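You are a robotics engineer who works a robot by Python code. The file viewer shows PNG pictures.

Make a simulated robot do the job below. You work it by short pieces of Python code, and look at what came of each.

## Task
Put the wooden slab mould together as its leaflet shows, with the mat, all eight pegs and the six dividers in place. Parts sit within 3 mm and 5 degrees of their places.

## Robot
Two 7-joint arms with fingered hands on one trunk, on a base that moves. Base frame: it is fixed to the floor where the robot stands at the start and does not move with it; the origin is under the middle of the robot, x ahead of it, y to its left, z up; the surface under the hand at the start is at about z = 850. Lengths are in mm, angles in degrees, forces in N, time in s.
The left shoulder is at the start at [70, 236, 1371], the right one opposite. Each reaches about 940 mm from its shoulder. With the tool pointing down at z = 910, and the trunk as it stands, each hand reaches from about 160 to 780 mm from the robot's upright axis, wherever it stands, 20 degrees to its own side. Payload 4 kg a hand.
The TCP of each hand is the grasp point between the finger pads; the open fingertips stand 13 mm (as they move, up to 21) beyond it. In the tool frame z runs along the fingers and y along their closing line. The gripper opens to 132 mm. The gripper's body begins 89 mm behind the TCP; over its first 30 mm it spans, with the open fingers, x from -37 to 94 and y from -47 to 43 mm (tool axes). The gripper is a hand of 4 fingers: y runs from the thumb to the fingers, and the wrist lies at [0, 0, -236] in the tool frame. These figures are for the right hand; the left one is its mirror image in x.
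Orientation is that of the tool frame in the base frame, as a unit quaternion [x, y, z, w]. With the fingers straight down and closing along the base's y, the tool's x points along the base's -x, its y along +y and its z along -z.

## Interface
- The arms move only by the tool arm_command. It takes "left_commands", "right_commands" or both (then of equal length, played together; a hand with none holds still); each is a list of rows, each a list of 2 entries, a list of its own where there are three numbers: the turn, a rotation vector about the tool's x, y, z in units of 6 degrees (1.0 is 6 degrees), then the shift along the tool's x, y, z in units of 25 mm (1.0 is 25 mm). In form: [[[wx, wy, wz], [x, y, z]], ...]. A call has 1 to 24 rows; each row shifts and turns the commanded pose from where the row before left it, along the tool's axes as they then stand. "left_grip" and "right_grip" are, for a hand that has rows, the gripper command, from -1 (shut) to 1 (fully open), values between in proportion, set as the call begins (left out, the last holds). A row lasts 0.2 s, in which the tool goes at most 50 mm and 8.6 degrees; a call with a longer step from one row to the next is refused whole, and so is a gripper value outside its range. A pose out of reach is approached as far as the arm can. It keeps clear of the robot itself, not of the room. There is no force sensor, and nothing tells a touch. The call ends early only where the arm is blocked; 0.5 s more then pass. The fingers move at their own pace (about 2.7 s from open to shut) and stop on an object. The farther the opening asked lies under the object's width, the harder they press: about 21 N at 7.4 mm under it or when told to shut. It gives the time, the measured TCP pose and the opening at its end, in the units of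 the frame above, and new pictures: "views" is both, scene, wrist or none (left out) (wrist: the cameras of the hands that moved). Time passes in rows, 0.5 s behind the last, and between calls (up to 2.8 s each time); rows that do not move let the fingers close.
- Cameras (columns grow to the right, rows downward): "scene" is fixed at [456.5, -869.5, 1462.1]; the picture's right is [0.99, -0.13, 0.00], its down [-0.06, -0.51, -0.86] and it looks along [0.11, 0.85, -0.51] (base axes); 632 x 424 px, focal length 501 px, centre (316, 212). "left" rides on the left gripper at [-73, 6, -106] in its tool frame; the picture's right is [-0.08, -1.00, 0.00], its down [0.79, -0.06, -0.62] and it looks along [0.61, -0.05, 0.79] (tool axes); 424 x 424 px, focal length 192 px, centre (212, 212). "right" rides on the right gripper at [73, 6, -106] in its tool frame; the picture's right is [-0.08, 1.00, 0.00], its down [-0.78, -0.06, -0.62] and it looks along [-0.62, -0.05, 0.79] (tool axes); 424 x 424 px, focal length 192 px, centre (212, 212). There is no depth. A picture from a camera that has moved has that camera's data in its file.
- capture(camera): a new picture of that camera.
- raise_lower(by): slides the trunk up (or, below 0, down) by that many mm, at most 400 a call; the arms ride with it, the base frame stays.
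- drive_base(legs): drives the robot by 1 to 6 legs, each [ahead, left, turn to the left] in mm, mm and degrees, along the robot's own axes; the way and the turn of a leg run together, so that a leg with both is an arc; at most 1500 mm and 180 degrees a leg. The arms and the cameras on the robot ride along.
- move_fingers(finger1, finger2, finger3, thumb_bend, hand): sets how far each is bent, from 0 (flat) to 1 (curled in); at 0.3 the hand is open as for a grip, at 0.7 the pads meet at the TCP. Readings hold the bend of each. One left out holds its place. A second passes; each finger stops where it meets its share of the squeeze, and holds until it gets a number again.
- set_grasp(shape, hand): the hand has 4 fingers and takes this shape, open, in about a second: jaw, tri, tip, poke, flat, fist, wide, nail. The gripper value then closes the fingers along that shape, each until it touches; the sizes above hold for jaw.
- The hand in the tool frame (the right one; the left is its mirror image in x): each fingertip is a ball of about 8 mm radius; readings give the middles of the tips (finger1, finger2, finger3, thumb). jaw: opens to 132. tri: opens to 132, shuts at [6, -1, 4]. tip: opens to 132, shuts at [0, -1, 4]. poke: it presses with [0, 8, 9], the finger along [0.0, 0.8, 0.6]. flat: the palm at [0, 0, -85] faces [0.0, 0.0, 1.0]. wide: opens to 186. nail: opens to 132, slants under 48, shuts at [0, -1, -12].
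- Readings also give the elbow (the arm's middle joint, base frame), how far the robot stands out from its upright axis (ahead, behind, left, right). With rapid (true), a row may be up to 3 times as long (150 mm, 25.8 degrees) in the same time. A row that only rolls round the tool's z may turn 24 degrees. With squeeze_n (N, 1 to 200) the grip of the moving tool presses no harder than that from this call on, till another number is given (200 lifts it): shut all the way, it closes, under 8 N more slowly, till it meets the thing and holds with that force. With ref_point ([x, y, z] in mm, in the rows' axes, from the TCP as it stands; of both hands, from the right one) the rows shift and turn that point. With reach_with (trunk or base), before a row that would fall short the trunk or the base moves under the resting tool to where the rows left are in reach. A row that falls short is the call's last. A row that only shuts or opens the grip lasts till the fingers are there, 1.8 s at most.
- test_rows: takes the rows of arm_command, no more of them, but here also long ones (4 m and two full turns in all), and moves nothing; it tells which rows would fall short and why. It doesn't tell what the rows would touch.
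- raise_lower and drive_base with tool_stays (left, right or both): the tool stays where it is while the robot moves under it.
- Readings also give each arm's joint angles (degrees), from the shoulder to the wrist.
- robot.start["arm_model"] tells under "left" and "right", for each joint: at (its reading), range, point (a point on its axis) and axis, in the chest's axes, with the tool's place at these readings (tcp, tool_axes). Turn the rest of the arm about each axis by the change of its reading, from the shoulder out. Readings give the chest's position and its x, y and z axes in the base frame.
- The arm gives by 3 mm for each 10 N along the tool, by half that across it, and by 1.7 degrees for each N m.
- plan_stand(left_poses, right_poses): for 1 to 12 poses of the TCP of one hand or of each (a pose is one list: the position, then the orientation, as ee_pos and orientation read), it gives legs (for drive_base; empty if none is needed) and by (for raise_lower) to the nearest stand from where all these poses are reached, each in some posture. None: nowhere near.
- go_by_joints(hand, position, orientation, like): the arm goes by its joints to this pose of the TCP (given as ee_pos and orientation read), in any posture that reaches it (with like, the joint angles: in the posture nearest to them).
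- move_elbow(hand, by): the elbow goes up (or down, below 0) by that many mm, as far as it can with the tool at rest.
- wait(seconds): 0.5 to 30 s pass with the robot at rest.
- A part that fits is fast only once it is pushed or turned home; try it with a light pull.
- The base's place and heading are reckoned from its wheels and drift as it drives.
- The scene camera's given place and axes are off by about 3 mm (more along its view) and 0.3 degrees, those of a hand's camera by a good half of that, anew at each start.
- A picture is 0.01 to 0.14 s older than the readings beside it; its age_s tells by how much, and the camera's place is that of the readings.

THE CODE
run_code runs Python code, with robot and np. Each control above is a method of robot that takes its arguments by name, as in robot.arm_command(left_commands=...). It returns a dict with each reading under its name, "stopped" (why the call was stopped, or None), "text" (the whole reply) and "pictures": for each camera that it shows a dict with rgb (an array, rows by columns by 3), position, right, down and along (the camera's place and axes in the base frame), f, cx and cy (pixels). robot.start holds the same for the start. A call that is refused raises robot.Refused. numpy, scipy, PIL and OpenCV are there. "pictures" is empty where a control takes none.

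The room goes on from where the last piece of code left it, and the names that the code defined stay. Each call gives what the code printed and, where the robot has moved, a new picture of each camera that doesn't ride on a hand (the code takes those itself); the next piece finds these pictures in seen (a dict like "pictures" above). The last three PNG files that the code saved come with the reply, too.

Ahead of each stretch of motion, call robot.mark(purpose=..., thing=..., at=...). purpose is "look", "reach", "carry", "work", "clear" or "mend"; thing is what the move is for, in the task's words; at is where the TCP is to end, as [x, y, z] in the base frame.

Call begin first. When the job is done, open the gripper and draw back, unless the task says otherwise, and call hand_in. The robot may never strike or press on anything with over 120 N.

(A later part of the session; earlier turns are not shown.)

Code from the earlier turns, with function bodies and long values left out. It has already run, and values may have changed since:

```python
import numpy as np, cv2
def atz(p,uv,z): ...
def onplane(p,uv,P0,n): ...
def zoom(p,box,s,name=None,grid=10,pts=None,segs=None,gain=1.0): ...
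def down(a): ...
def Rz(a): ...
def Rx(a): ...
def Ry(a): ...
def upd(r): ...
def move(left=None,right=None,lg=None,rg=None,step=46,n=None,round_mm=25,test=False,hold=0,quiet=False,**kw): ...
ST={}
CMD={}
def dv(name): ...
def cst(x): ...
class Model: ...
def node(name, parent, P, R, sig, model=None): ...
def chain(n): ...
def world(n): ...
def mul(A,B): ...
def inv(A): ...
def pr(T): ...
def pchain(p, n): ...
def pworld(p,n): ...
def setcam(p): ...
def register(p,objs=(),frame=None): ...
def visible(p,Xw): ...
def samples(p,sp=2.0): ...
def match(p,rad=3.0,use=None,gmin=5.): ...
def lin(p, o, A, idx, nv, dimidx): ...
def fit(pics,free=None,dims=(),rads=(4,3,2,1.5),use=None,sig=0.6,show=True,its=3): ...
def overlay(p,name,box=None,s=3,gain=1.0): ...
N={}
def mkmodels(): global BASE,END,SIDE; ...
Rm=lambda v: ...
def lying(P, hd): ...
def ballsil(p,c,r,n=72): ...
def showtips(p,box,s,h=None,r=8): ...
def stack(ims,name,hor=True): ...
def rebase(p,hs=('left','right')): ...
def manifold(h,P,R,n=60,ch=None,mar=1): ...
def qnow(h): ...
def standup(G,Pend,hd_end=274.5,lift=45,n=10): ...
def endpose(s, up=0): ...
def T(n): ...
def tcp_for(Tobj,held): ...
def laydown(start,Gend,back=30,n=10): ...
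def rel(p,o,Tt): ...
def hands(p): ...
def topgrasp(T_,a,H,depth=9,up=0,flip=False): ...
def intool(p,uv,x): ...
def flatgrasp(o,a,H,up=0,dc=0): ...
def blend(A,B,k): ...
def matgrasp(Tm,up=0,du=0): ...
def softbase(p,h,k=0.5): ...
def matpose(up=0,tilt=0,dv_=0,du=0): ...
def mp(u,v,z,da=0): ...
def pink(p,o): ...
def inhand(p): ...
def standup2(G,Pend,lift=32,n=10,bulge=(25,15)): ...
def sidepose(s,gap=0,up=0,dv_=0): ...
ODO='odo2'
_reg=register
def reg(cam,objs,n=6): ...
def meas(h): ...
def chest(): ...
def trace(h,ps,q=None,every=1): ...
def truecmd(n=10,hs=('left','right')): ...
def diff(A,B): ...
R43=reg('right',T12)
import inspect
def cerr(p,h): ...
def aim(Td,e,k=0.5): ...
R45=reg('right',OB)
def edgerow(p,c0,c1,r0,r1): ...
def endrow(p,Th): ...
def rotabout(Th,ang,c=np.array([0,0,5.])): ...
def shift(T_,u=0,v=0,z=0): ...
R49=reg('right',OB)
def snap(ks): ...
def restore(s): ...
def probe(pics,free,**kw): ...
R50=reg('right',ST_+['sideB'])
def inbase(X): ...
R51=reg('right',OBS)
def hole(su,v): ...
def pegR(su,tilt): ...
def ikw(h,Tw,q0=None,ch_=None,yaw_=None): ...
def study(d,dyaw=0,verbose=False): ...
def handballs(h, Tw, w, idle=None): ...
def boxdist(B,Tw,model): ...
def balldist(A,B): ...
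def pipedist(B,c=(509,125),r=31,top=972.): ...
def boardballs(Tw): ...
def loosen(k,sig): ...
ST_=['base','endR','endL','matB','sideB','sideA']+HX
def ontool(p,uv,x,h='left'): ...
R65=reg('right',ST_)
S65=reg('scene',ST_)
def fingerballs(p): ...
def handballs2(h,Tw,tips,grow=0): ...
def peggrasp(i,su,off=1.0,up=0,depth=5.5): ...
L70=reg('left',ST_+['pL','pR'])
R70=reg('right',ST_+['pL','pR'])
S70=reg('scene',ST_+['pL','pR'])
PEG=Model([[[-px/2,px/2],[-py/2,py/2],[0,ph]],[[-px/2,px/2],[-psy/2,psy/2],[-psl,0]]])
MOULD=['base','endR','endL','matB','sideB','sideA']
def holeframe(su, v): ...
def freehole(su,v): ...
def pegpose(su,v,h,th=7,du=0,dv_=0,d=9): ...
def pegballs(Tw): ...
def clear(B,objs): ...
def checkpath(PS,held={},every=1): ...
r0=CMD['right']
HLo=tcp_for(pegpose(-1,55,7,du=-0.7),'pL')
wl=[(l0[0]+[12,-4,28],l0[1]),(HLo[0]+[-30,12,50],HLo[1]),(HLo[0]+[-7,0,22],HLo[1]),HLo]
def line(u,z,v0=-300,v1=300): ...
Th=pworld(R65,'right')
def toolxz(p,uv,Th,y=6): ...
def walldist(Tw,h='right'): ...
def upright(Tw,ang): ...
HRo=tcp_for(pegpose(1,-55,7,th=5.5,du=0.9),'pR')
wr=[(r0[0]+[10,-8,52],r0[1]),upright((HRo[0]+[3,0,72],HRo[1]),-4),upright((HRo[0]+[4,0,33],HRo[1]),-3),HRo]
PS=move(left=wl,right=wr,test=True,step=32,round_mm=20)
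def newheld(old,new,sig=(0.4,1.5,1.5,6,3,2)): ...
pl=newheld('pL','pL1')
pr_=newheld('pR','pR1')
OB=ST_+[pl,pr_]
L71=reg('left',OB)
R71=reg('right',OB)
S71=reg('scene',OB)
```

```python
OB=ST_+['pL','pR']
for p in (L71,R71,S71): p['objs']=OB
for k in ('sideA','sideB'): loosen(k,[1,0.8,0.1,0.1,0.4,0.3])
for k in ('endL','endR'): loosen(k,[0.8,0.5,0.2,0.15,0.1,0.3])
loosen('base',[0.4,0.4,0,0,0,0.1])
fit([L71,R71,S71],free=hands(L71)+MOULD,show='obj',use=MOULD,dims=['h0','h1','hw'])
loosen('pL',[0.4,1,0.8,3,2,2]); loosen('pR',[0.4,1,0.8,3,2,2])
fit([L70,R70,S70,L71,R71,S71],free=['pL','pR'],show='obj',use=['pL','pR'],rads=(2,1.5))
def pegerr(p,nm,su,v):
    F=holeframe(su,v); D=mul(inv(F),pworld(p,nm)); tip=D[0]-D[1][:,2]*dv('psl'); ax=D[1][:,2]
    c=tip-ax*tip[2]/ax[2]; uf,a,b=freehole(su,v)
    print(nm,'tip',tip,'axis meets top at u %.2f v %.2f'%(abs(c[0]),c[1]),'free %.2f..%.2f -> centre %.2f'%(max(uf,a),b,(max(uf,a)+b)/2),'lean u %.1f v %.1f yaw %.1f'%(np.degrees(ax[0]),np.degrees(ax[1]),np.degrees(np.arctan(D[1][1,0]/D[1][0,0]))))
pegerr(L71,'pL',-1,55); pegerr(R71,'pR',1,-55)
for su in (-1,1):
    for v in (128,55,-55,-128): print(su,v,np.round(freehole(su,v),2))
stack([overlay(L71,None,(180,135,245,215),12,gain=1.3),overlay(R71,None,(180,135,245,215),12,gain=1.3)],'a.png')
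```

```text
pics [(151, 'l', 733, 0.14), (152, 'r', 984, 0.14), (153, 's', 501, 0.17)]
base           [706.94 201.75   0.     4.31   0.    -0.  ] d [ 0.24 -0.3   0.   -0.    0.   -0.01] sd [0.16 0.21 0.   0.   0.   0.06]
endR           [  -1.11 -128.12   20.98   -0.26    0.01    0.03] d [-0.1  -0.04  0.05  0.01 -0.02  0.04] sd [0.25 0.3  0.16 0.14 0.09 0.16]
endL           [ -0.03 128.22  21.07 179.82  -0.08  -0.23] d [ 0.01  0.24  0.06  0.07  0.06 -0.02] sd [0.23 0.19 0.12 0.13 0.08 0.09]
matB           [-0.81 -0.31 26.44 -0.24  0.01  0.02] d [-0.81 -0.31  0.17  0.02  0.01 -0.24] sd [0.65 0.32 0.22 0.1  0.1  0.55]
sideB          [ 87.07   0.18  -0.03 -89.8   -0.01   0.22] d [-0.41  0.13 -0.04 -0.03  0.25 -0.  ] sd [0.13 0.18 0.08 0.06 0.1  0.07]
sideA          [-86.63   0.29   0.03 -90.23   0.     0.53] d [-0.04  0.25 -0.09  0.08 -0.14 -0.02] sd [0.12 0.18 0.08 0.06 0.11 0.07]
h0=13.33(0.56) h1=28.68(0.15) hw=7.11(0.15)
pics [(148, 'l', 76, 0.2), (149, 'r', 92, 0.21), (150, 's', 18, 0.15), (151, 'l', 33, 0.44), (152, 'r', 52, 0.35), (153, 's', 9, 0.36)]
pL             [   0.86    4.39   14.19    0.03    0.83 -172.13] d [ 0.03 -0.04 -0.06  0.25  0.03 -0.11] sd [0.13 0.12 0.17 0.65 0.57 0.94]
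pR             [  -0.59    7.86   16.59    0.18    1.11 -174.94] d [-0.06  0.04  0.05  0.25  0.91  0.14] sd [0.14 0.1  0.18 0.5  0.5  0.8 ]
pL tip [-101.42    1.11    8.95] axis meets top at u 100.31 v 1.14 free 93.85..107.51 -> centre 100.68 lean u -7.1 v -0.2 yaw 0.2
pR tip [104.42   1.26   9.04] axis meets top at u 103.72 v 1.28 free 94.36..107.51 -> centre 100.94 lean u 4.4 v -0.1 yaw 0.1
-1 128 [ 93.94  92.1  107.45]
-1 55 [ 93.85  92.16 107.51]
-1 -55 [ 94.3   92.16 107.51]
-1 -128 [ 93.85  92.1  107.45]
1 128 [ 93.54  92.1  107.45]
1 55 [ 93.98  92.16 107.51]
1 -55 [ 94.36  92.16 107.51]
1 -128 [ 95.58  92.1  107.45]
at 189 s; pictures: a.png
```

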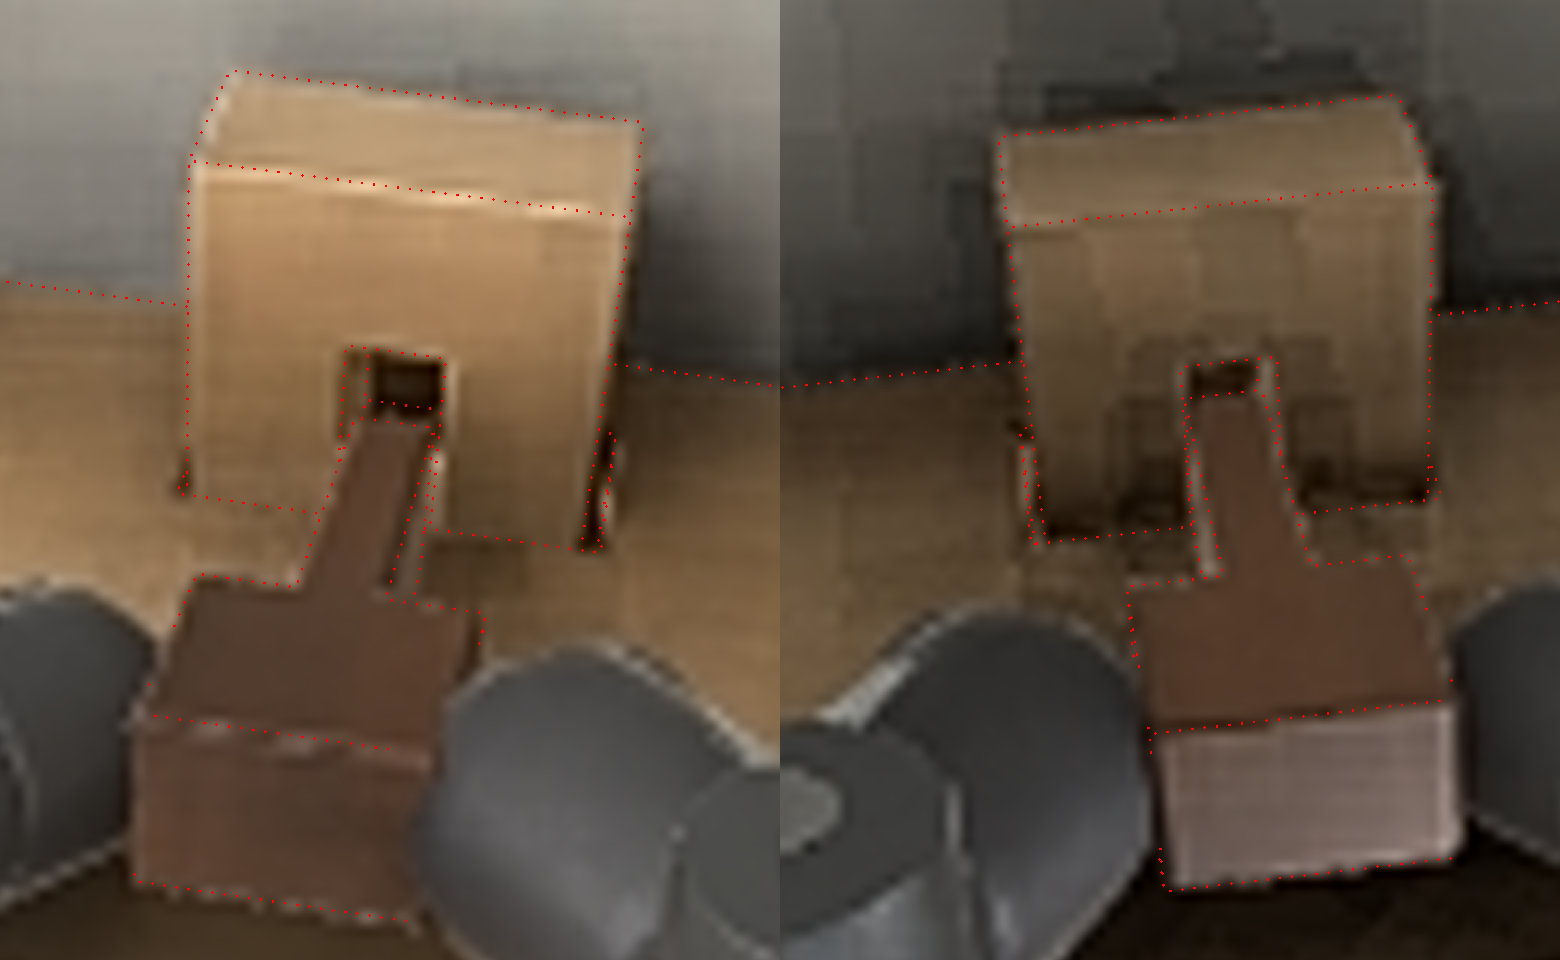

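```python
def pegdelta(p,nm,su,v,hh,du=0,dv_=0):
    F=holeframe(su,v); D=mul(inv(F),pworld(p,nm)); tip=D[0]-D[1][:,2]*dv('psl'); ax=D[1][:,2]
    uf,a,b=freehole(su,v); c=np.array([su*(max(uf,a)+b)/2+du,dv_,0]); want=c+ax*hh/ax[2]
    return F[1]@(want-tip)
def plus(T_,d): return T_[0]+np.array(d,float),T_[1]
dl=pegdelta(L71,'pL',-1,55,2); dr=pegdelta(R71,'pR',1,-55,2); print(dl,dr)
move(left=[plus(CMD['left'],dl)],right=[plus(CMD['right'],dr)],n=3)
L72=reg('left',OB); R72=reg('right',OB); S72=reg('scene',OB)
fit([L72,R72,S72],free=hands(L72),show=True,use=MOULD)
pegerr(L72,'pL',-1,55); pegerr(R72,'pR',1,-55)
for h in ('left','right'): print(ST[h+'_fingertips'])
stack([overlay(L72,None,(180,135,245,215),12,gain=1.3),overlay(R72,None,(180,135,245,215),12,gain=1.3)],'a.png')
```

```text
[ 0.57 -1.08 -6.95] [-3.22 -1.51 -7.04]
left pos [594.51 251.83 916.2 ] err [-0.98 -2.12  1.96] rot [-0.08 -0.19 -0.02] w 101.6 q [77, 14, -113, 104, -58, -24, 80]
right pos [815.84 163.99 917.  ] err [2.14 1.05 0.44] rot [-0.13 -0.12  0.15] w 100.6 q [82, 4, -125, 47, -65, 18, -127]
pics [(154, 'l', 728, 0.15), (155, 'r', 932, 0.15), (156, 's', 499, 0.18)]
left@190.50    [595.09 255.28 916.39   4.51  -6.26 172.35] d [-0.32  1.94  0.3   0.03  0.01  0.06] sd [0.06 0.08 0.06 0.05 0.04 0.03]
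right@190.50   [815.54 167.04 916.9    4.61   5.56 175.04] d [ 0.23  0.54  0.14 -0.02  0.    0.01] sd [0.05 0.08 0.06 0.03 0.03 0.03]
pL tip [-101.9    -1.03    2.22] axis meets top at u 101.63 v -1.02 free 93.85..107.51 -> centre 100.68 lean u -7.1 v -0.2 yaw 0.2
pR tip [101.79   0.84   0.21] axis meets top at u 101.78 v 0.84 free 94.36..107.51 -> centre 100.94 lean u 4.4 v -0.1 yaw 0.1
[[-23.0, 104.2, -14.3], [0.2, 20.8, 4.9], [22.3, -22.3, -43.6], [-0.6, -8.9, -1.1]]
[[22.4, 102.8, -13.6], [-0.4, 23.8, 6.0], [-23.1, -22.0, -43.8], [-0.2, -9.1, 3.4]]
at 191 s; pictures: scene, a.png
```

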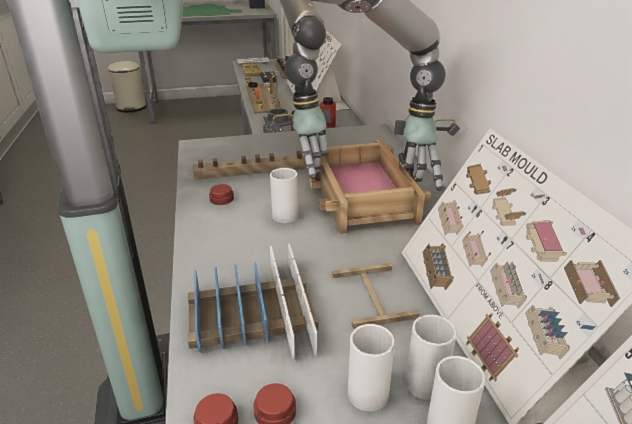

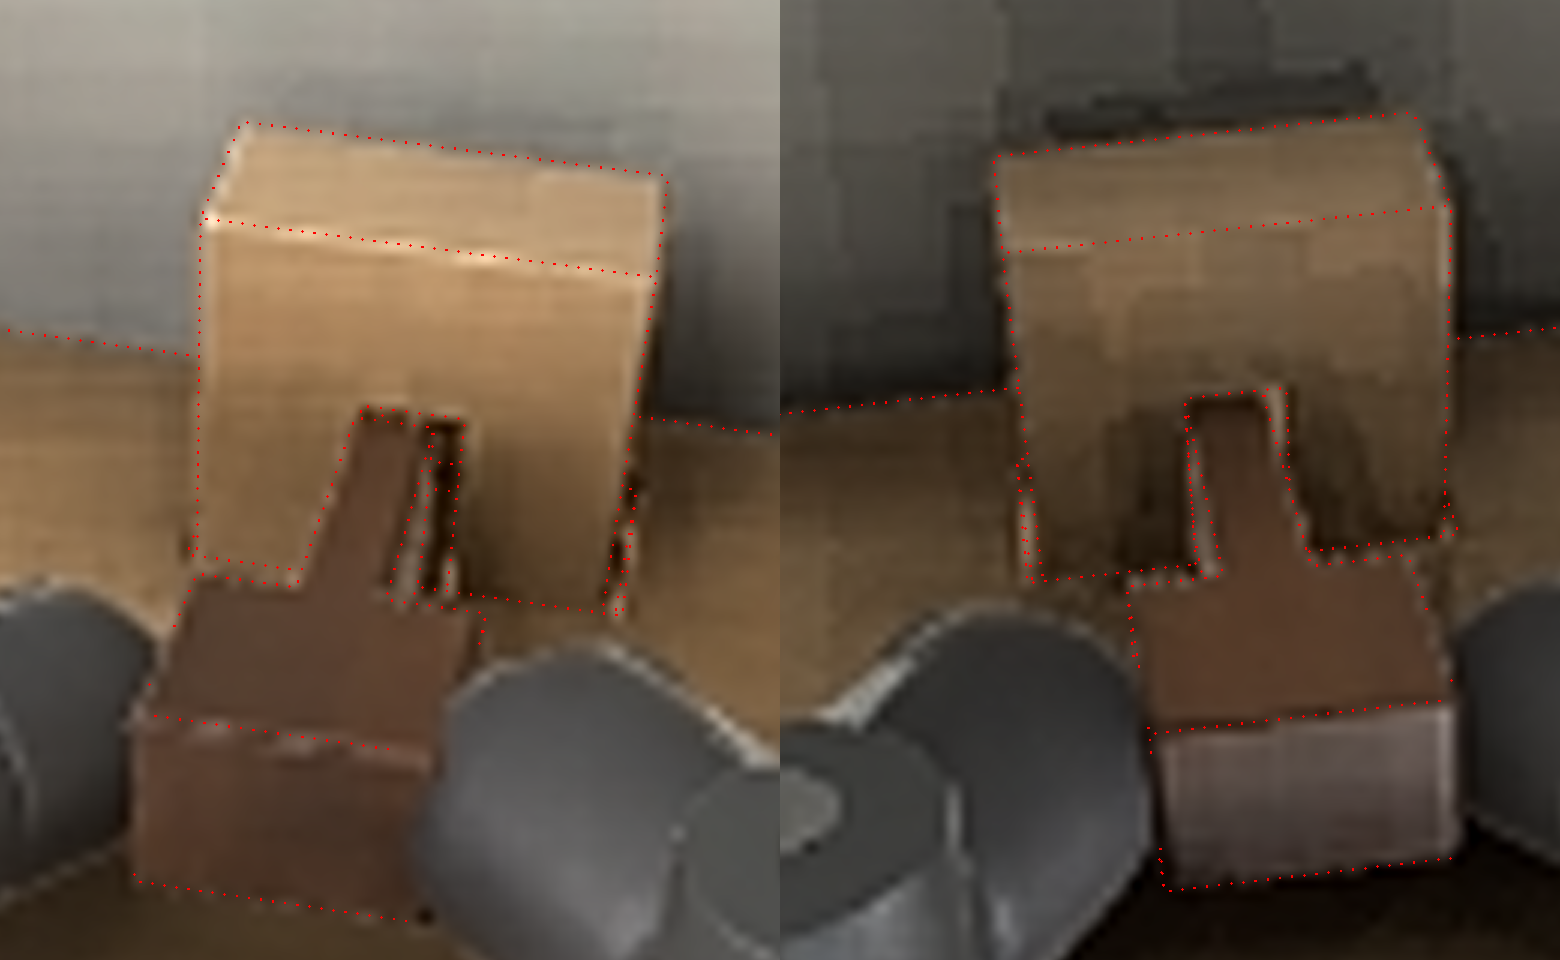

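```python
print(cerr(L71,'left'),cerr(L72,'left'),cerr(R71,'right'),cerr(R72,'right'))
def lat(d,k): return np.array([d[0]*k,d[1]*k,d[2]])
dl=lat(pegdelta(L72,'pL',-1,55,-2),0.65); dr=lat(pegdelta(R72,'pR',1,-55,-2),0.75); print(dl,dr)
robot.mark(purpose='work',thing='peg',at=plus(CMD['left'],[1.5,0.7,-10])[0].tolist())
move(left=[plus(CMD['left'],dl*[1,1,0.35]),plus(CMD['left'],dl)],right=[plus(CMD['right'],dr*[1,1,0]),plus(CMD['right'],dr)],n=3,round_mm=0)
L73=reg('left',OB); R73=reg('right',OB); S73=reg('scene',OB)
fit([L73,R73,S73],free=hands(L73),show=True,use=MOULD)
pegerr(L73,'pL',-1,55); pegerr(R73,'pR',1,-55); print(cerr(L73,'left'),cerr(R73,'right'))
for h in ('left','right'): print(ST[h+'_fingertips'])
stack([overlay(L73,None,(180,135,245,215),12,gain=1.3),overlay(R73,None,(180,135,245,215),12,gain=1.3)],'a.png')
```

```text
[ 0.9   0.78  1.92 -0.07 -0.1   0.03] [ 0.01 -0.34  2.15 -0.03 -0.08  0.04] [ 1.43  1.08  2.14 -0.11 -0.17  0.17] [ 2.08  1.99  0.35 -0.14 -0.16  0.18]
[ 0.9   0.75 -4.22] [-0.71 -0.68 -2.21]
left pos [596.51 253.22 911.7 ] err [ 0.13 -1.47  1.68] rot [-0.09 -0.18  0.09] w 101.6 q [77, 14, -113, 103, -58, -24, 80]
right pos [812.73 162.4  913.3 ] err [-0.26  0.14 -1.04] rot [-0.13 -0.12  0.15] w 100.6 q [82, 4, -125, 48, -65, 18, -127]
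pics [(157, 'l', 712, 0.19), (158, 'r', 924, 0.25), (159, 's', 486, 0.2)]
left@191.60    [596.39 255.59 912.06   4.53  -6.27 172.35] d [ 0.19  0.73  0.18  0.05  0.03 -0.04] sd [0.06 0.08 0.06 0.05 0.04 0.04]
right@191.60   [814.03 166.48 914.07   4.73   5.7  175.09] d [ 1.46  1.52  0.03 -0.05  0.16  0.15] sd [0.06 0.08 0.06 0.03 0.03 0.03]
pL tip [-100.57   -0.82   -2.11] axis meets top at u 100.84 v -0.82 free 93.85..107.51 -> centre 100.68 lean u -7.1 v -0.2 yaw 0.2
pR tip [100.17   0.43  -2.62] axis meets top at u 100.38 v 0.42 free 94.36..107.51 -> centre 100.94 lean u 4.6 v -0.1 yaw 0.2
[ 0.41 -0.78  2.04 -0.03 -0.09  0.06] [ 1.28  2.12 -0.27 -0.1  -0.02  0.29]
[[-23.0, 104.2, -14.3], [0.2, 20.8, 4.9], [22.3, -22.3, -43.6], [-0.6, -8.9, -1.1]]
[[22.4, 102.8, -13.6], [-0.4, 23.8, 6.0], [-23.1, -22.0, -43.8], [-0.2, -9.1, 3.4]]
at 192 s; pictures: scene, a.png
```

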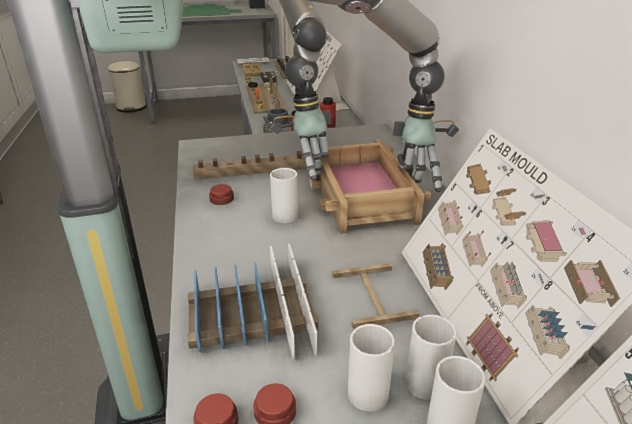

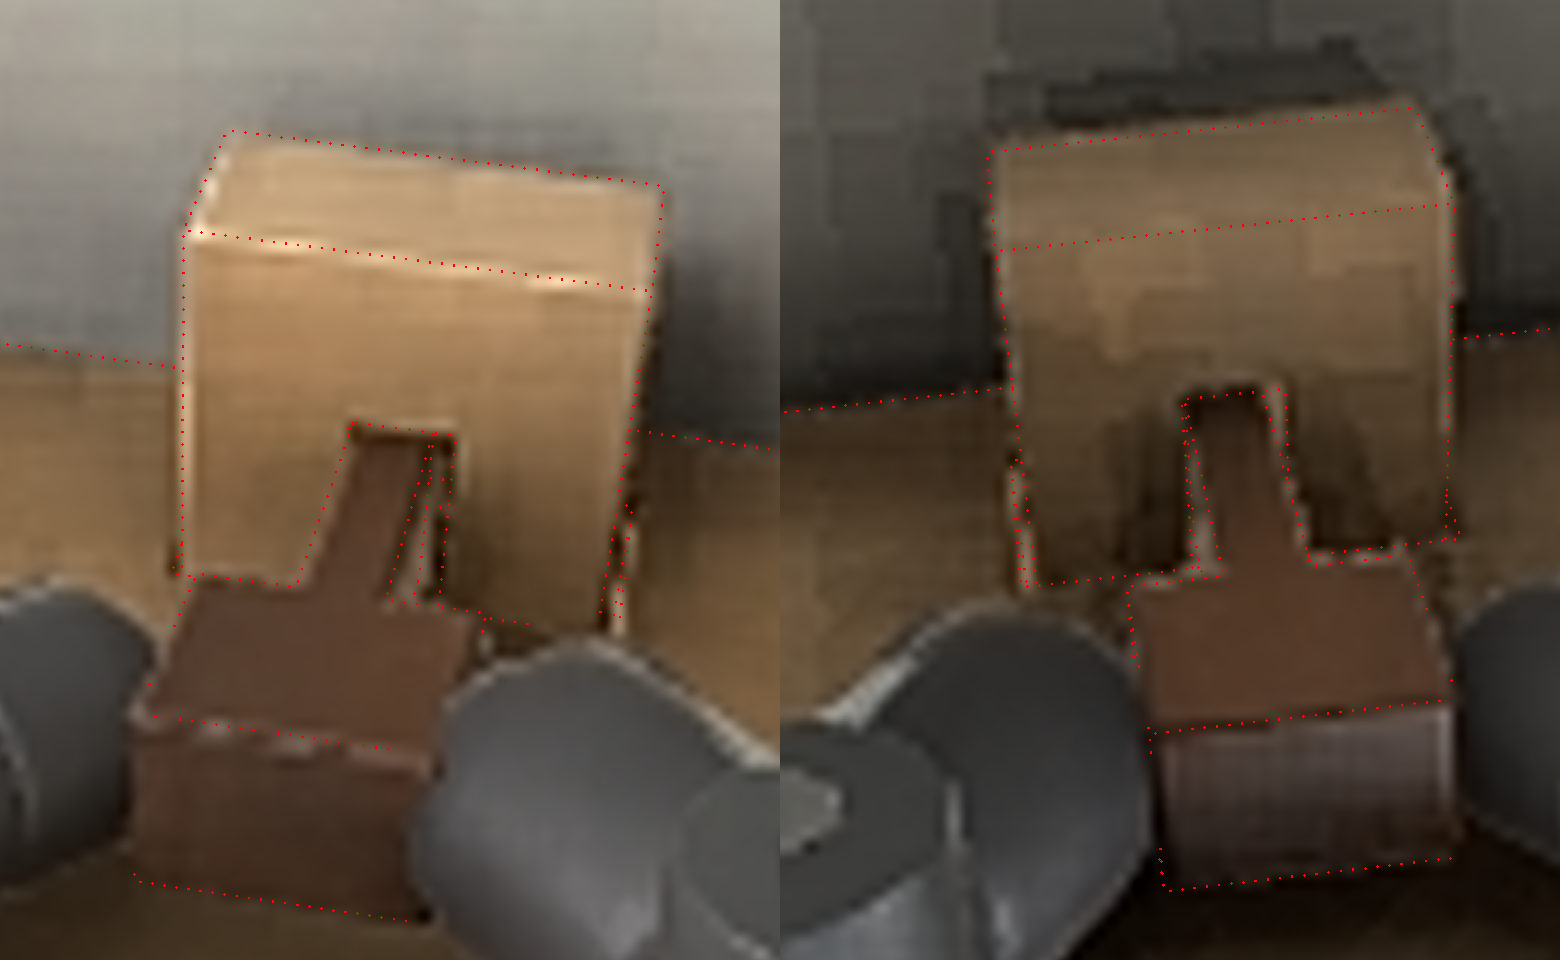

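```python
dl=pegdelta(L73,'pL',-1,55,-8,du=-0.3,dv_=-0.2); dr=pegdelta(R73,'pR',1,-55,-9.5,du=0.2); print(dl,dr)
move(left=[plus(CMD['left'],dl)],right=[plus(CMD['right'],dr)],n=3)
L74=reg('left',OB); R74=reg('right',OB); S74=reg('scene',OB)
loosen('sideB',[1,0.5,0.1,0.1,0.8,0.3]); loosen('sideA',[1,0.5,0.1,0.1,0.8,0.3])
fit([L74,R74,S74],free=hands(L74)+['sideA','sideB','endL','endR'],show=True,use=MOULD)
pegerr(L74,'pL',-1,55); pegerr(R74,'pR',1,-55); print(cerr(L74,'left'),cerr(R74,'right'))
for h in ('left','right'): print(ST[h+'_fingertips'])
stack([overlay(L74,None,(180,135,245,215),12,gain=1.3),overlay(R74,None,(180,135,245,215),12,gain=1.3)],'a.png')
```

```text
[ 0.54  0.69 -5.89] [ 0.24 -0.39 -6.88]
left pos [598.01 252.12 906.6 ] err [ 1.08 -3.26  2.47] rot [-0.08 -0.19 -0.02] w 107.6 q [76, 14, -113, 103, -57, -24, 79]
right pos [813.23 161.69 907.5 ] err [ 0.   -0.18  0.04] rot [-0.13 -0.12  0.15] w 100.6 q [82, 4, -125, 47, -64, 18, -127]
pics [(160, 'l', 657, 0.17), (161, 'r', 864, 0.15), (162, 's', 487, 0.18)]
left@192.70    [596.94 255.82 906.58   4.55  -6.19 172.3 ] d [-0.84  1.52 -0.29  0.01  0.1   0.04] sd [0.1  0.1  0.12 0.06 0.06 0.05]
right@192.70   [813.31 165.35 907.72   4.6    5.51 175.07] d [ 0.02  1.05  0.07  0.01 -0.03 -0.04] sd [0.09 0.09 0.12 0.05 0.05 0.04]
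sideA          [-86.64   0.29  -0.09 -90.17  -0.01   0.43] d [-0.01 -0.01 -0.12 -0.01  0.1   0.06] sd [0.12 0.18 0.08 0.07 0.12 0.06]
sideB          [ 86.66   0.05  -0.07 -89.99  -0.02   0.65] d [-0.41 -0.12 -0.04 -0.01 -0.43 -0.19] sd [0.12 0.18 0.08 0.06 0.11 0.07]
endL           [ -0.12 128.14  20.92 179.78  -0.07  -0.21] d [-0.08  0.16 -0.09  0.06  0.05 -0.06] sd [0.2  0.18 0.12 0.13 0.08 0.09]
endR           [  -1.12 -128.03   20.94   -0.34    0.      0.02] d [-0.1   0.05  0.02 -0.   -0.03 -0.05] sd [0.23 0.29 0.15 0.14 0.08 0.15]
pL tip [-100.05   -0.67   -7.59] axis meets top at u 100.99 v -0.69 free 93.87..107.51 -> centre 100.69 lean u -7.0 v -0.2 yaw 0.2
pR tip [99.47 -0.66 -8.98] axis meets top at u 100.16 v -0.68 free 93.57..107.51 -> centre 100.54 lean u 4.4 v -0.1 yaw 0.1
[ 0.43 -1.24  2.45 -0.08 -0.01  0.08] [ 0.32  1.37  0.26 -0.11 -0.21  0.17]
[[-23.0, 104.2, -14.3], [-0.2, 22.5, 5.3], [22.3, -22.3, -43.6], [-0.2, -15.2, 4.0]]
[[22.4, 102.8, -13.6], [-0.4, 23.8, 6.0], [-23.1, -22.0, -43.8], [0.3, -7.6, 4.0]]
at 193 s; pictures: scene, a.png
```

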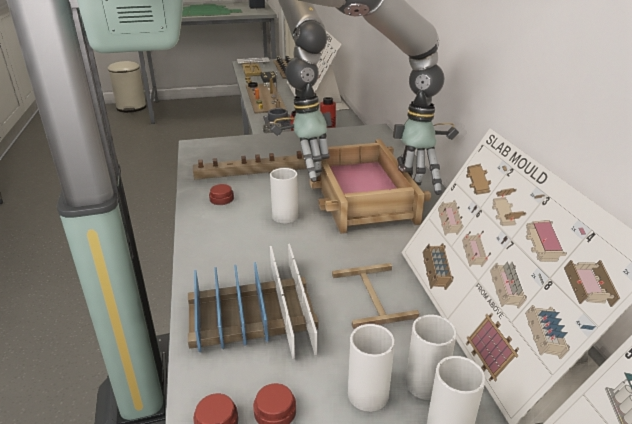

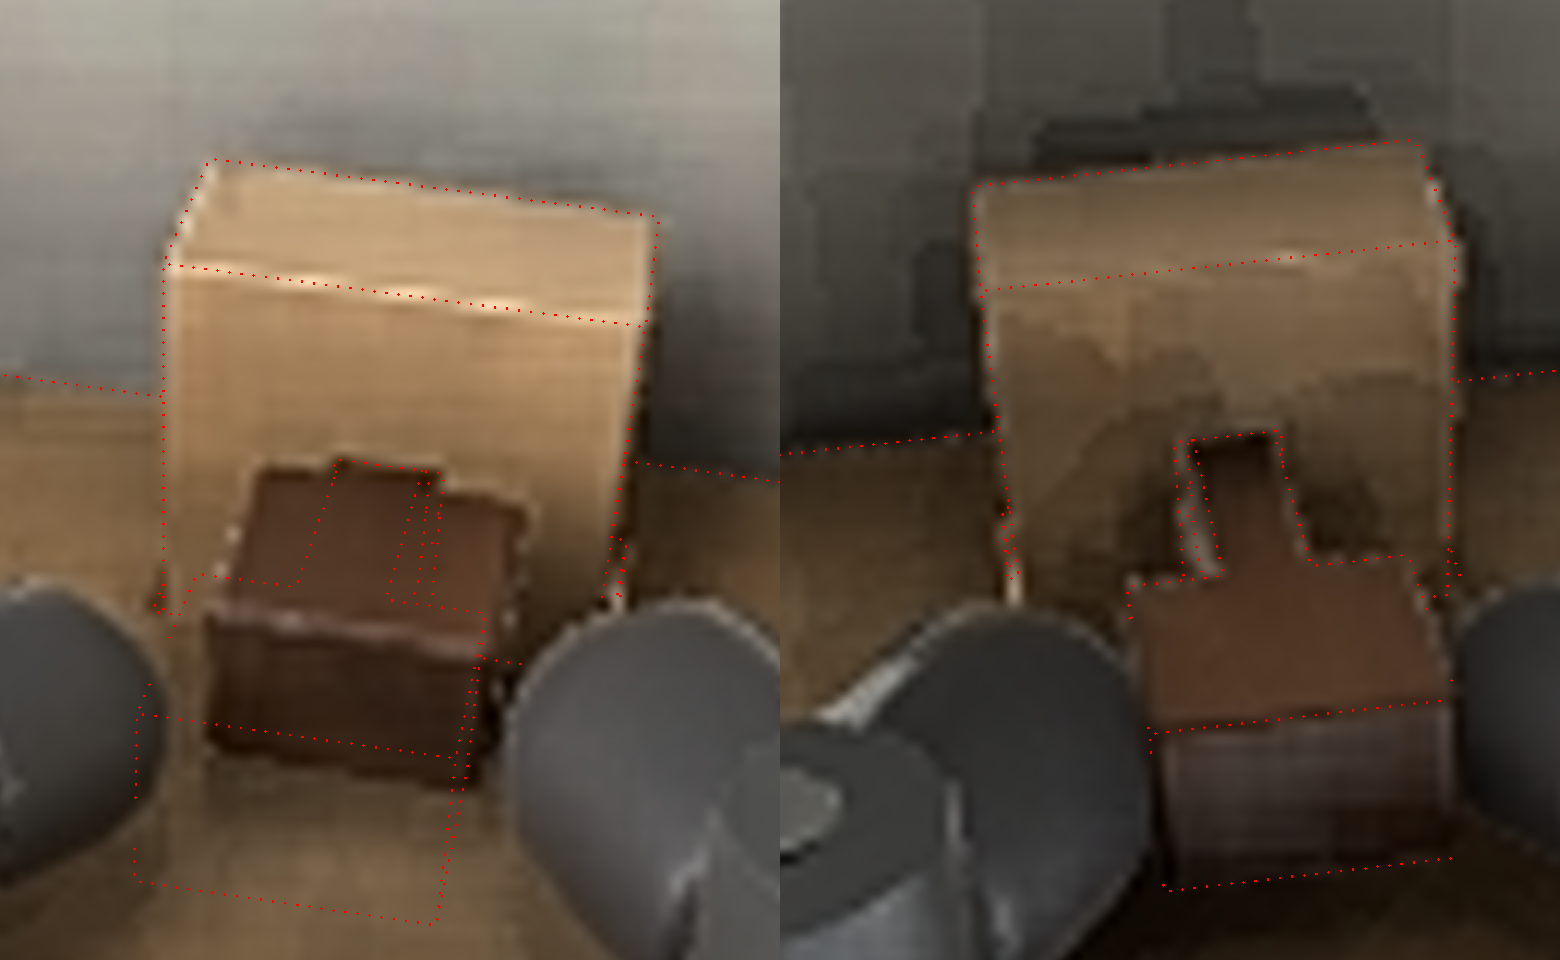

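```python
robot.mark(purpose='clear',thing='peg',at=plus(CMD['right'],[3,0,60])[0].tolist())
r=upd(robot.move_fingers(hand='right',finger2=0.57,thumb_bend=0.65)); print(ST['right_bend'],ST['right_fingertips'],ST['left_bend'],ST['left_fingertips'])
def seat(name,su,v):
    par='base' if abs(v)<100 else ('endL' if v>0 else 'endR')
    F=holeframe(su,v); uf,a,b=freehole(su,v); Tw=mul(F,(np.array([su*(uf+b)/2,0,0]),np.eye(3))); Tl=mul(inv(world(par)),Tw)
    node(name,par,Tl[0],Tl[1],[1,0.6,0.7,2,3,4],PEG); ST_.append(name); PLACED.append(name)
PLACED=[]
seat('qNLb',-1,55); seat('qFRb',1,-55)
L75=reg('left',ST_); R75=reg('right',ST_); S75=reg('scene',ST_)
fit([L75,R75,S75],free=hands(L75)+PLACED+['sideA','sideB'],show=True)
stack([overlay(L75,None,(180,135,245,215),12,gain=1.3),overlay(R75,None,(180,135,245,215),12,gain=1.3)],'a.png')
```

```text
[0.0, 0.57, 1.0, 0.7] [[22.4, 102.8, -13.6], [0.1, 29.7, 6.1], [-23.1, -22.0, -43.8], [0.3, -14.9, 7.3]] [0.0, 0.63, 1.0, 0.7] [[-23.0, 104.2, -14.3], [0.2, 20.1, 5.0], [22.3, -22.3, -43.6], [-0.1, -9.7, 2.5]]
pics [(163, 'l', 848, 0.19), (164, 'r', 901, 0.15), (165, 's', 663, 0.18)]
left@194.00    [596.97 255.84 906.89   4.6   -6.22 172.44] d [-0.82  1.47 -0.07  0.14  0.11  0.11] sd [0.06 0.08 0.05 0.04 0.05 0.03]
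right@194.00   [813.36 165.67 907.74   4.58   5.48 175.07] d [ 0.09  1.08 -0.13  0.   -0.04 -0.05] sd [0.06 0.08 0.06 0.04 0.04 0.03]
qNLb           [-100.7    55.25   26.4    -0.51    2.1    -0.13] d [-0.01  0.28 -0.05 -0.12  2.1  -0.51] sd [0.45 0.28 0.58 1.31 1.07 1.71]
qFRb           [100.01 -55.24  26.66  -0.34  -1.79   0.49] d [-0.53 -0.27  0.22  0.49 -1.79 -0.34] sd [0.53 0.33 0.59 1.43 1.34 1.67]
sideA          [-86.71   0.43  -0.03 -90.17   0.05   0.38] d [-0.09  0.14 -0.06  0.05  0.15  0.06] sd [0.11 0.14 0.08 0.06 0.1  0.05]
sideB          [ 86.63   0.07  -0.08 -89.99  -0.01   0.65] d [-0.44 -0.11 -0.06 -0.01 -0.43 -0.19] sd [0.11 0.16 0.08 0.06 0.1  0.06]
at 194 s; pictures: scene, a.png
```

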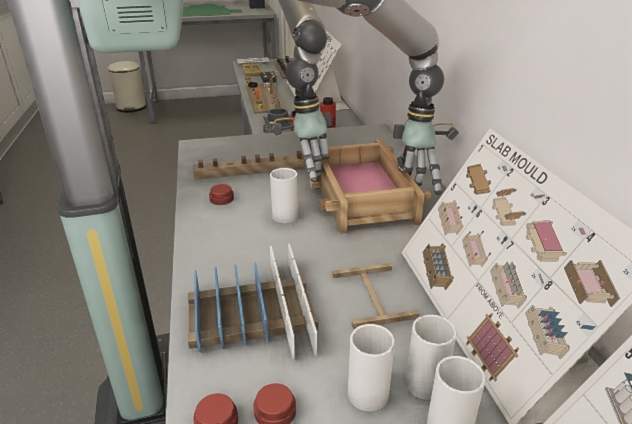

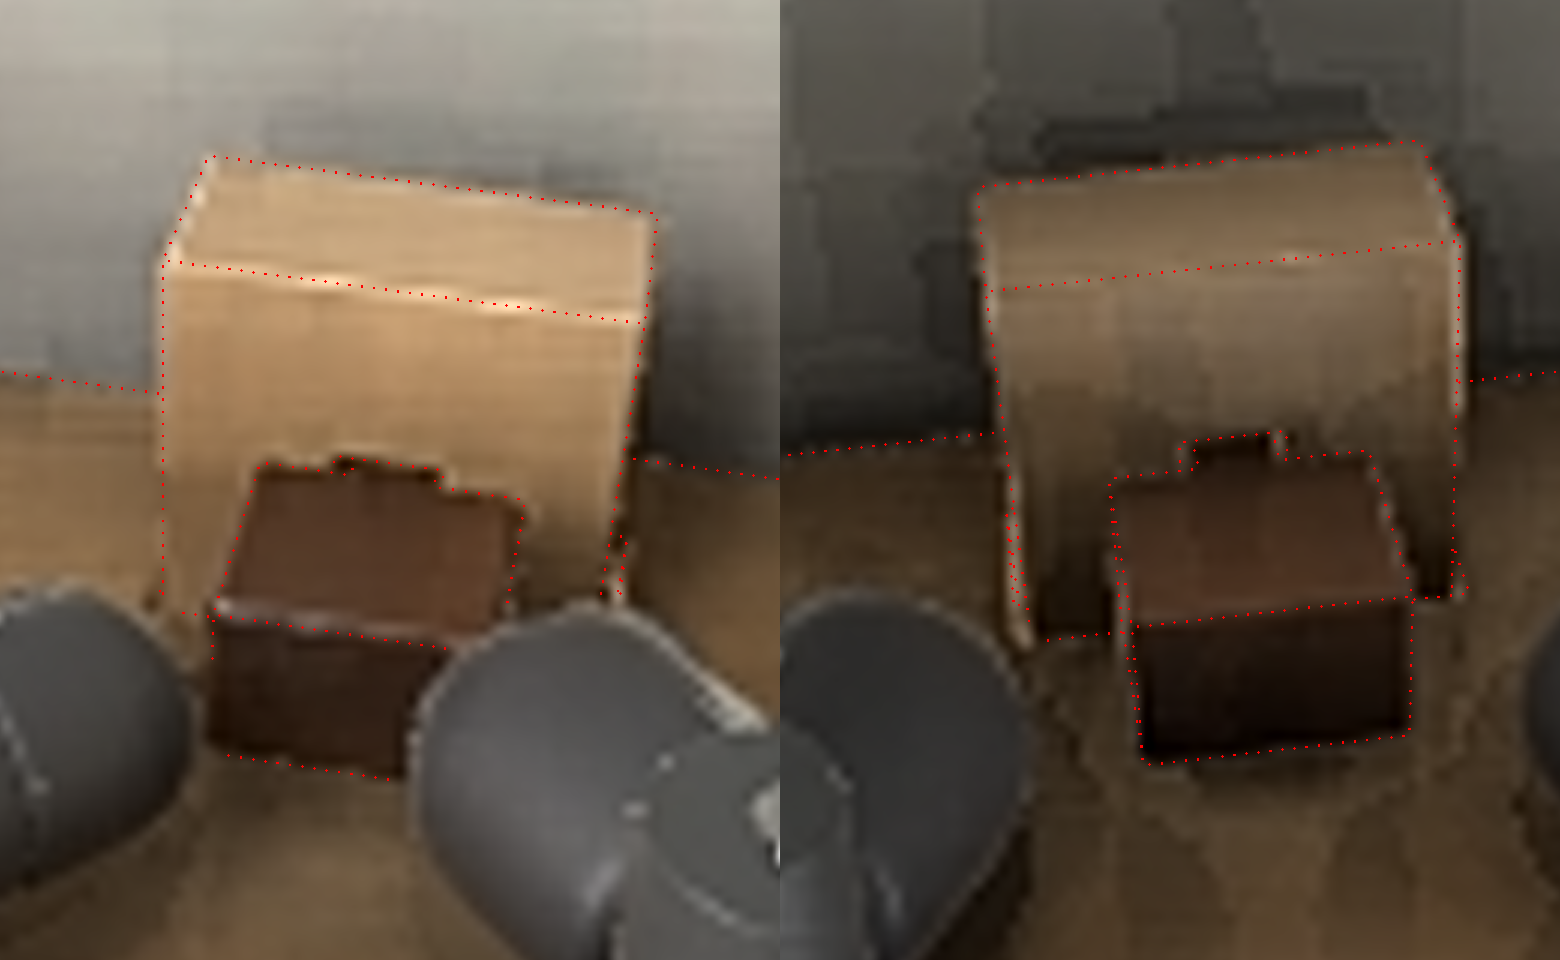

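```python
ch=np.array(ST['chest position'],float); print(ch)
def heldnom(su,roll=4,off=1.5): 
    return np.array([-su*off,1.5,15.6]),Rx(180+roll)
for dz in (0,-25,-45):
    print('dz',dz)
    for roll in (0,5):
        Tw=mul(pegpose(1,55,-9,th=5.5),inv(heldnom(1,roll))); print('  FLb',roll,ikw('right',Tw,None,ch+[0,0,dz]))
    Tw=mul(pegpose(1,128,-20,th=3),inv(heldnom(1,2))); print('  FLe',ikw('right',Tw,None,ch+[0,0,dz]),ikw('left',Tw,None,ch+[0,0,dz]))
    Tw=mul(pegpose(-1,-55,-9,th=7),inv(heldnom(-1,5))); print('  NRb',ikw('left',Tw,None,ch+[0,0,dz]))
    for i in (0,1): print('  peg',i,ikw('left',peggrasp(i,-1,up=32),[70,28,-120,138,-76,-41,105],ch+[0,0,dz]))
    for i in (3,4): print('  peg',i,ikw('right',peggrasp(i,-1,up=32),[80,-14,-113,85,-69,-8,-77],ch+[0,0,dz]))
```

```text
[ 196.5  202.2 1424.3]
dz 0
  FLb 0 ([78, -13, -137, 28, -58, 36, -121], 0.0)
  FLb 5 ([76, -19, -144, 21, -61, 39, -121], 6.0)
  FLe ([83, -20, -144, 34, -51, 38, -106], 11.0) ([84, -4, -129, 45, -58, 25, 52], 0.0)
  NRb ([74, -6, -111, 86, -64, -22, 85], 0.0)
  peg 0 ([64, 17, -129, 141, -81, -51, 125], 3.3)
  peg 1 ([66, 24, -123, 139, -78, -46, 113], 0.0)
  peg 3 ([75, -19, -115, 96, -72, -16, -61], 0.0)
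  peg 4 ([76, -17, -114, 93, -70, -14, -67], 0.0)
dz -25
  FLb 0 ([81, -11, -129, 32, -63, 30, -124], 0.0)
  FLb 5 ([79, -19, -144, 23, -63, 41, -121], 0.3)
  FLe ([87, -20, -144, 36, -52, 40, -105], 6.6) ([87, -2, -124, 48, -61, 23, 51], 0.0)
  NRb ([76, -5, -109, 89, -67, -20, 88], 0.0)
  peg 0 ([67, 14, -128, 141, -81, -46, 128], 24.9)
  peg 1 ([68, 23, -121, 141, -81, -42, 117], 12.8)
  peg 3 ([78, -19, -112, 99, -74, -14, -58], 0.0)
  peg 4 ([79, -16, -112, 96, -73, -12, -64], 0.0)
dz -45
  FLb 0 ([83, -9, -125, 36, -66, 27, -124], 0.0)
  FLb 5 ([83, -16, -139, 30, -64, 38, -121], 0.0)
  FLe ([90, -20, -144, 38, -52, 42, -104], 3.6) ([88, -1, -122, 50, -64, 22, 51], 0.0)
  NRb ([78, -5, -108, 92, -68, -19, 90], 0.0)
  peg 0 ([69, 11, -127, 141, -81, -41, 129], 41.4)
  peg 1 ([71, 21, -120, 141, -81, -37, 118], 28.3)
  peg 3 ([80, -19, -110, 101, -76, -12, -56], 0.0)
  peg 4 ([81, -16, -109, 98, -74, -11, -63], 0.0)
at 194 s; pictures: none, as the robot has not moved
```

```python
hd=np.radians(ST['robot x, y, heading'][2]); dB=50*np.array([-np.sin(hd),np.cos(hd),0])
GL=peggrasp(1,-1,up=34); GR=peggrasp(5,1,up=34)
pL_=plus(GL,-dB); pR_=plus(GR,-dB)
l0=CMD['left']; r0=CMD['right']
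wl=[plus(l0,[-5,0,25]),(l0[0]+[-35,14,52],blend(l0,pL_,0.2)[1]),(pL_[0]+[60,-10,12],pL_[1]),pL_]
wr=[upright(plus(r0,[3,0,25]),-2),upright(plus(r0,[1,2,64]),-5),(np.array([600,300,972.]),pR_[1]),pR_]
PS=move(left=wl,right=wr,test=True,step=44,round_mm=20); checkpath(PS); print([round(walldist(T_),1) for T_ in PS['right'][:5]])
print([k for k in N if k.startswith('odo')],N['odo2'],ST['stands out'])
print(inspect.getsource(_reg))
```

```text
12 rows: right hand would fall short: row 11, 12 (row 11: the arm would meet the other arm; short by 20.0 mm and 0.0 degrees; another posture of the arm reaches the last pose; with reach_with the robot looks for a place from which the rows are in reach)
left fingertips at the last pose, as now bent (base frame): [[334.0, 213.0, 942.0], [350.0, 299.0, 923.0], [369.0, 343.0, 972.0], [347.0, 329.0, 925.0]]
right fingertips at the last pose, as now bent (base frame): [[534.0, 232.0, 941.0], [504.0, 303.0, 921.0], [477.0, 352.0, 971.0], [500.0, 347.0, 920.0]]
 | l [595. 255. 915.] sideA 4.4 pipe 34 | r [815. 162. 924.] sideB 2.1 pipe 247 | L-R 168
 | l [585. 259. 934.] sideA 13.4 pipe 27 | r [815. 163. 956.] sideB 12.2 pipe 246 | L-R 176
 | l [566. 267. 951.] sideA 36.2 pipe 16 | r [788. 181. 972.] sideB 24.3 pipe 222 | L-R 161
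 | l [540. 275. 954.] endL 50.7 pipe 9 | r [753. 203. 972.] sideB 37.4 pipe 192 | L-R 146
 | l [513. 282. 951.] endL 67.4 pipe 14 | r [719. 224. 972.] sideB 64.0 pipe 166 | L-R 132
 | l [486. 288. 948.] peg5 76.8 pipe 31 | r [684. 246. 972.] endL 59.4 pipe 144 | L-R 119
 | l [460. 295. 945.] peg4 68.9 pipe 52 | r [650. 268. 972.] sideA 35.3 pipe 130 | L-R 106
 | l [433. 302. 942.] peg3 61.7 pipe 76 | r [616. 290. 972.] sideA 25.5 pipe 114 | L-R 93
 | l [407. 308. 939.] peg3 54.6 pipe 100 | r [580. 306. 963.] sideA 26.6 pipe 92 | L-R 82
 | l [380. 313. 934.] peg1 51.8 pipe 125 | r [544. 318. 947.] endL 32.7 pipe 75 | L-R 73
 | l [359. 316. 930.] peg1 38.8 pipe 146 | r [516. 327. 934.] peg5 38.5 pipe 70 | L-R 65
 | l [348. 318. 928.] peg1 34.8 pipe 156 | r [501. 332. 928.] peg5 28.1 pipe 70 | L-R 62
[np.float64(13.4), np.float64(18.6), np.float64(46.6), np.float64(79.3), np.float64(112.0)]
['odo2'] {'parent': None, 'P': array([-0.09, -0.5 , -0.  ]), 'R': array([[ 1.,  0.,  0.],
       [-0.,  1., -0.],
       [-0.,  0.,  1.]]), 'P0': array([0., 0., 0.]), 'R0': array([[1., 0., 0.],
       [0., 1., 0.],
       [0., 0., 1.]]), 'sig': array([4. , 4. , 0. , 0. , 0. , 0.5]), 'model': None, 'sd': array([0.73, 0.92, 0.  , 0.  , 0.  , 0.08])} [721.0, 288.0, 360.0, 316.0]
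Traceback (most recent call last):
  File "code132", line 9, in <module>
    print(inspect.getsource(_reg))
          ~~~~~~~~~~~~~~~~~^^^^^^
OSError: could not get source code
at 194 s; pictures: scene
```

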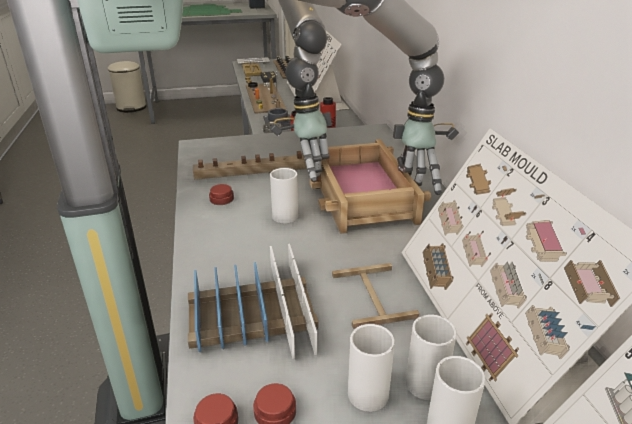

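```python
def peggrasp(i,su,off=1.5,up=0,depth=6.0,yaw_=0,yc=1.2):
    Hh=world('holder'); P=world('peg%d'%i)[0].copy(); P[2]=850.4+28.25+dv('ph')-depth+4.6+up
    R=Rz(yaw_)@Hh[1]@down(-90)
    return P+R[:,0]*su*off-R[:,1]*yc,R
tipsR=[[22.4,102.8,-13.6],[0,27,5.3],[-23,-22,-43.8],[0,-28,4]]
for y_ in (-5,-7):
    B=handballs2('right',peggrasp(7,1,off=1.8,yaw_=y_),tipsR); print(y_,[clear(B[i*18:i*18+18],[o for o in ST_ if o!='peg7']) for i in range(4)])
GL=peggrasp(1,-1,off=1.0,up=34); GR=peggrasp(7,1,off=1.8,up=48,yaw_=-7)
pL_=plus(GL,-dB); pR_=plus(GR,-dB)
wl=[plus(l0,[-5,0,25]),(l0[0]+[-28,22,54],blend(l0,pL_,0.2)[1]),(pL_[0]+[90,0,18],pL_[1]),pL_]
wr=[upright(plus(r0,[3,0,25]),-2),upright(plus(r0,[1,2,64]),-5),(np.array([610,322,972.]),pR_[1]),pR_]
PS=move(left=wl,right=wr,test=True,step=44,round_mm=20); checkpath(PS)
for k in (0.3,0.6,1): print(clear(handballs2('right',plus(pR_,dB*k),tipsR),ST_))
```

```text
-5 ['sideA 3.1', 'holder 4.7', 'holder 36.8', 'holder 6.4']
-7 ['sideA 6.1', 'holder 4.7', 'holder 36.8', 'holder 6.3']
10 rows: every row is in reach
left fingertips at the last pose, as now bent (base frame): [[334.0, 215.0, 942.0], [349.0, 301.0, 923.0], [368.0, 345.0, 972.0], [347.0, 331.0, 925.0]]
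right fingertips at the last pose, as now bent (base frame): [[597.0, 238.0, 954.0], [576.0, 311.0, 935.0], [555.0, 364.0, 985.0], [578.0, 356.0, 934.0]]
 | l [594. 256. 918.] sideA 5.0 pipe 33 | r [815. 162. 925.] sideB 2.2 pipe 247 | L-R 168
 | l [582. 265. 941.] sideA 17.1 pipe 27 | r [814. 164. 959.] sideB 14.6 pipe 246 | L-R 179
 | l [557. 281. 957.] endL 39.8 pipe 23 | r [785. 186. 972.] sideB 24.4 pipe 220 | L-R 167
 | l [524. 292. 954.] endL 56.9 pipe 23 | r [751. 213. 972.] sideB 38.1 pipe 191 | L-R 158
 | l [491. 303. 950.] peg5 69.8 pipe 41 | r [717. 239. 972.] sideB 64.2 pipe 168 | L-R 149
 | l [458. 313. 947.] peg4 59.0 pipe 67 | r [683. 266. 972.] endL 43.8 pipe 152 | L-R 140
 | l [424. 320. 942.] peg3 49.5 pipe 94 | r [648. 292. 972.] endL 27.2 pipe 135 | L-R 134
 | l [389. 320. 936.] peg3 48.9 pipe 121 | r [614. 319. 971.] sideA 24.3 pipe 115 | L-R 133
 | l [362. 320. 930.] peg1 37.4 pipe 145 | r [589. 334. 952.] sideA 9.9 pipe 106 | L-R 136
 | l [348. 320. 927.] peg1 33.3 pipe 157 | r [578. 340. 941.] endL 11.6 pipe 103 | L-R 139
endL 12.3
endL 17.5
sideA 22.4
at 194 s; pictures: scene
```

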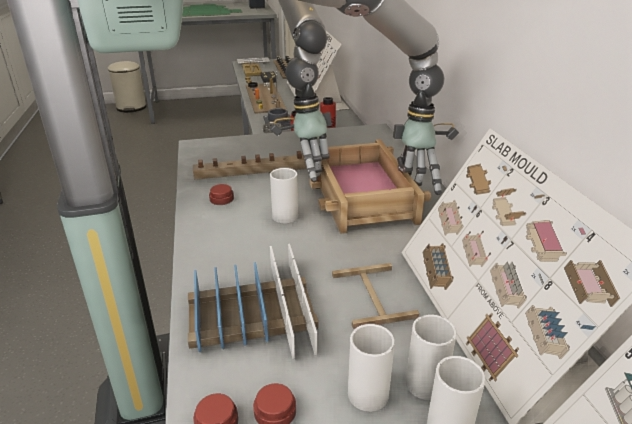

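```python
GR=peggrasp(7,1,off=1.8,up=56,yaw_=-7); pR_=plus(GR,-dB)
wr=[upright(plus(r0,[3,0,25]),-2),upright(plus(r0,[1,2,64]),-5),(np.array([610,322,972.]),pR_[1]),pR_]
robot.mark(purpose='reach',thing='peg',at=GL[0].tolist())
move(left=wl,right=wr,step=44,round_mm=20)
b0=np.array(ST['robot x, y, heading'])
r=upd(robot.drive_base(legs=[[0,50,0]])); print(r['stopped'],b0,ST['robot x, y, heading'],ST['chest position'])
upd(robot.move_fingers(hand='left',finger2=0.59,thumb_bend=0.61)); upd(robot.move_fingers(hand='right',finger2=0.59,thumb_bend=0.61))
def newodo(name):
    global ODO
    node(name,None,*T(ODO),[5,5,0,0,0,0.6]); ODO=name
newodo('odo3')
L76=reg('left',ST_); R76=reg('right',ST_); S76=reg('scene',ST_)
fit([L76,R76,S76],free=hands(L76)+[ODO],show=True,rads=(6,4,3,2,1.5))
tc=truecmd(12); print({h:(diff(tc[h][0],plus(CMD[h],dB)),tc[h][1:]) for h in tc})
stack([overlay(L76,None,(0,0,424,340),2),overlay(R76,None,(0,0,424,340),2)],'a.png')
for h in ('left','right'): print(ST[h+'_bend'],ST[h+'_fingertips'])
```

```text
left pos [348.64 319.21 927.4 ] err [ 0.83 -0.58  0.1 ] rot [-0.1  -0.23 -0.13] w 102.5 q [73, 8, -127, 136, -74, -40, 125]
right pos [577.88 340.56 949.1 ] err [ 0.15  0.31 -0.2 ] rot [-0.    0.    0.22] w 109.5 q [81, -3, -110, 90, -70, -9, -76]
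None [189.7 199.9   9.1] [183.2, 249.6, 9.3] [188.0, 254.1, 1425.0]
pics [(166, 'l', 390, 0.23), (167, 'r', 846, 0.22), (168, 's', 709, 0.18)]
left@200.50    [339.26 369.81 927.63   5.27  -0.12 179.93] d [-0.78 -0.44 -0.18 -0.    0.    0.06] sd [0.5  0.52 0.19 0.1  0.06 0.07]
right@200.50   [571.07 391.25 949.37  -1.46  -0.05 179.87] d [ 0.79  0.45  0.69 -0.01 -0.19 -0.09] sd [0.5  0.53 0.13 0.06 0.04 0.07]
odo3           [ 0.64  0.07  0.   -0.05 -0.    0.  ] d [ 0.73  0.57  0.    0.   -0.    0.06] sd [0.7  0.77 0.   0.   0.   0.07]
{'left': (array([ 0.35,  0.5 , -0.34, -0.01, -0.19,  0.02]), (np.float64(0.38474323700489316), 12)), 'right': (array([ 1.95,  1.13, -0.64, -0.07,  0.01,  0.47]), (np.float64(0.39151443892072463), 12))}
[0.0, 0.59, 1.0, 0.61] [[-23.0, 104.2, -14.3], [0.1, 25.9, 4.5], [22.3, -22.3, -43.6], [-0.2, -24.2, 4.1]]
[0.0, 0.59, 1.0, 0.61] [[22.4, 102.8, -13.6], [-0.3, 26.0, 5.0], [-23.1, -22.0, -43.8], [0.1, -24.9, 3.3]]
at 200 s; pictures: scene, a.png
```

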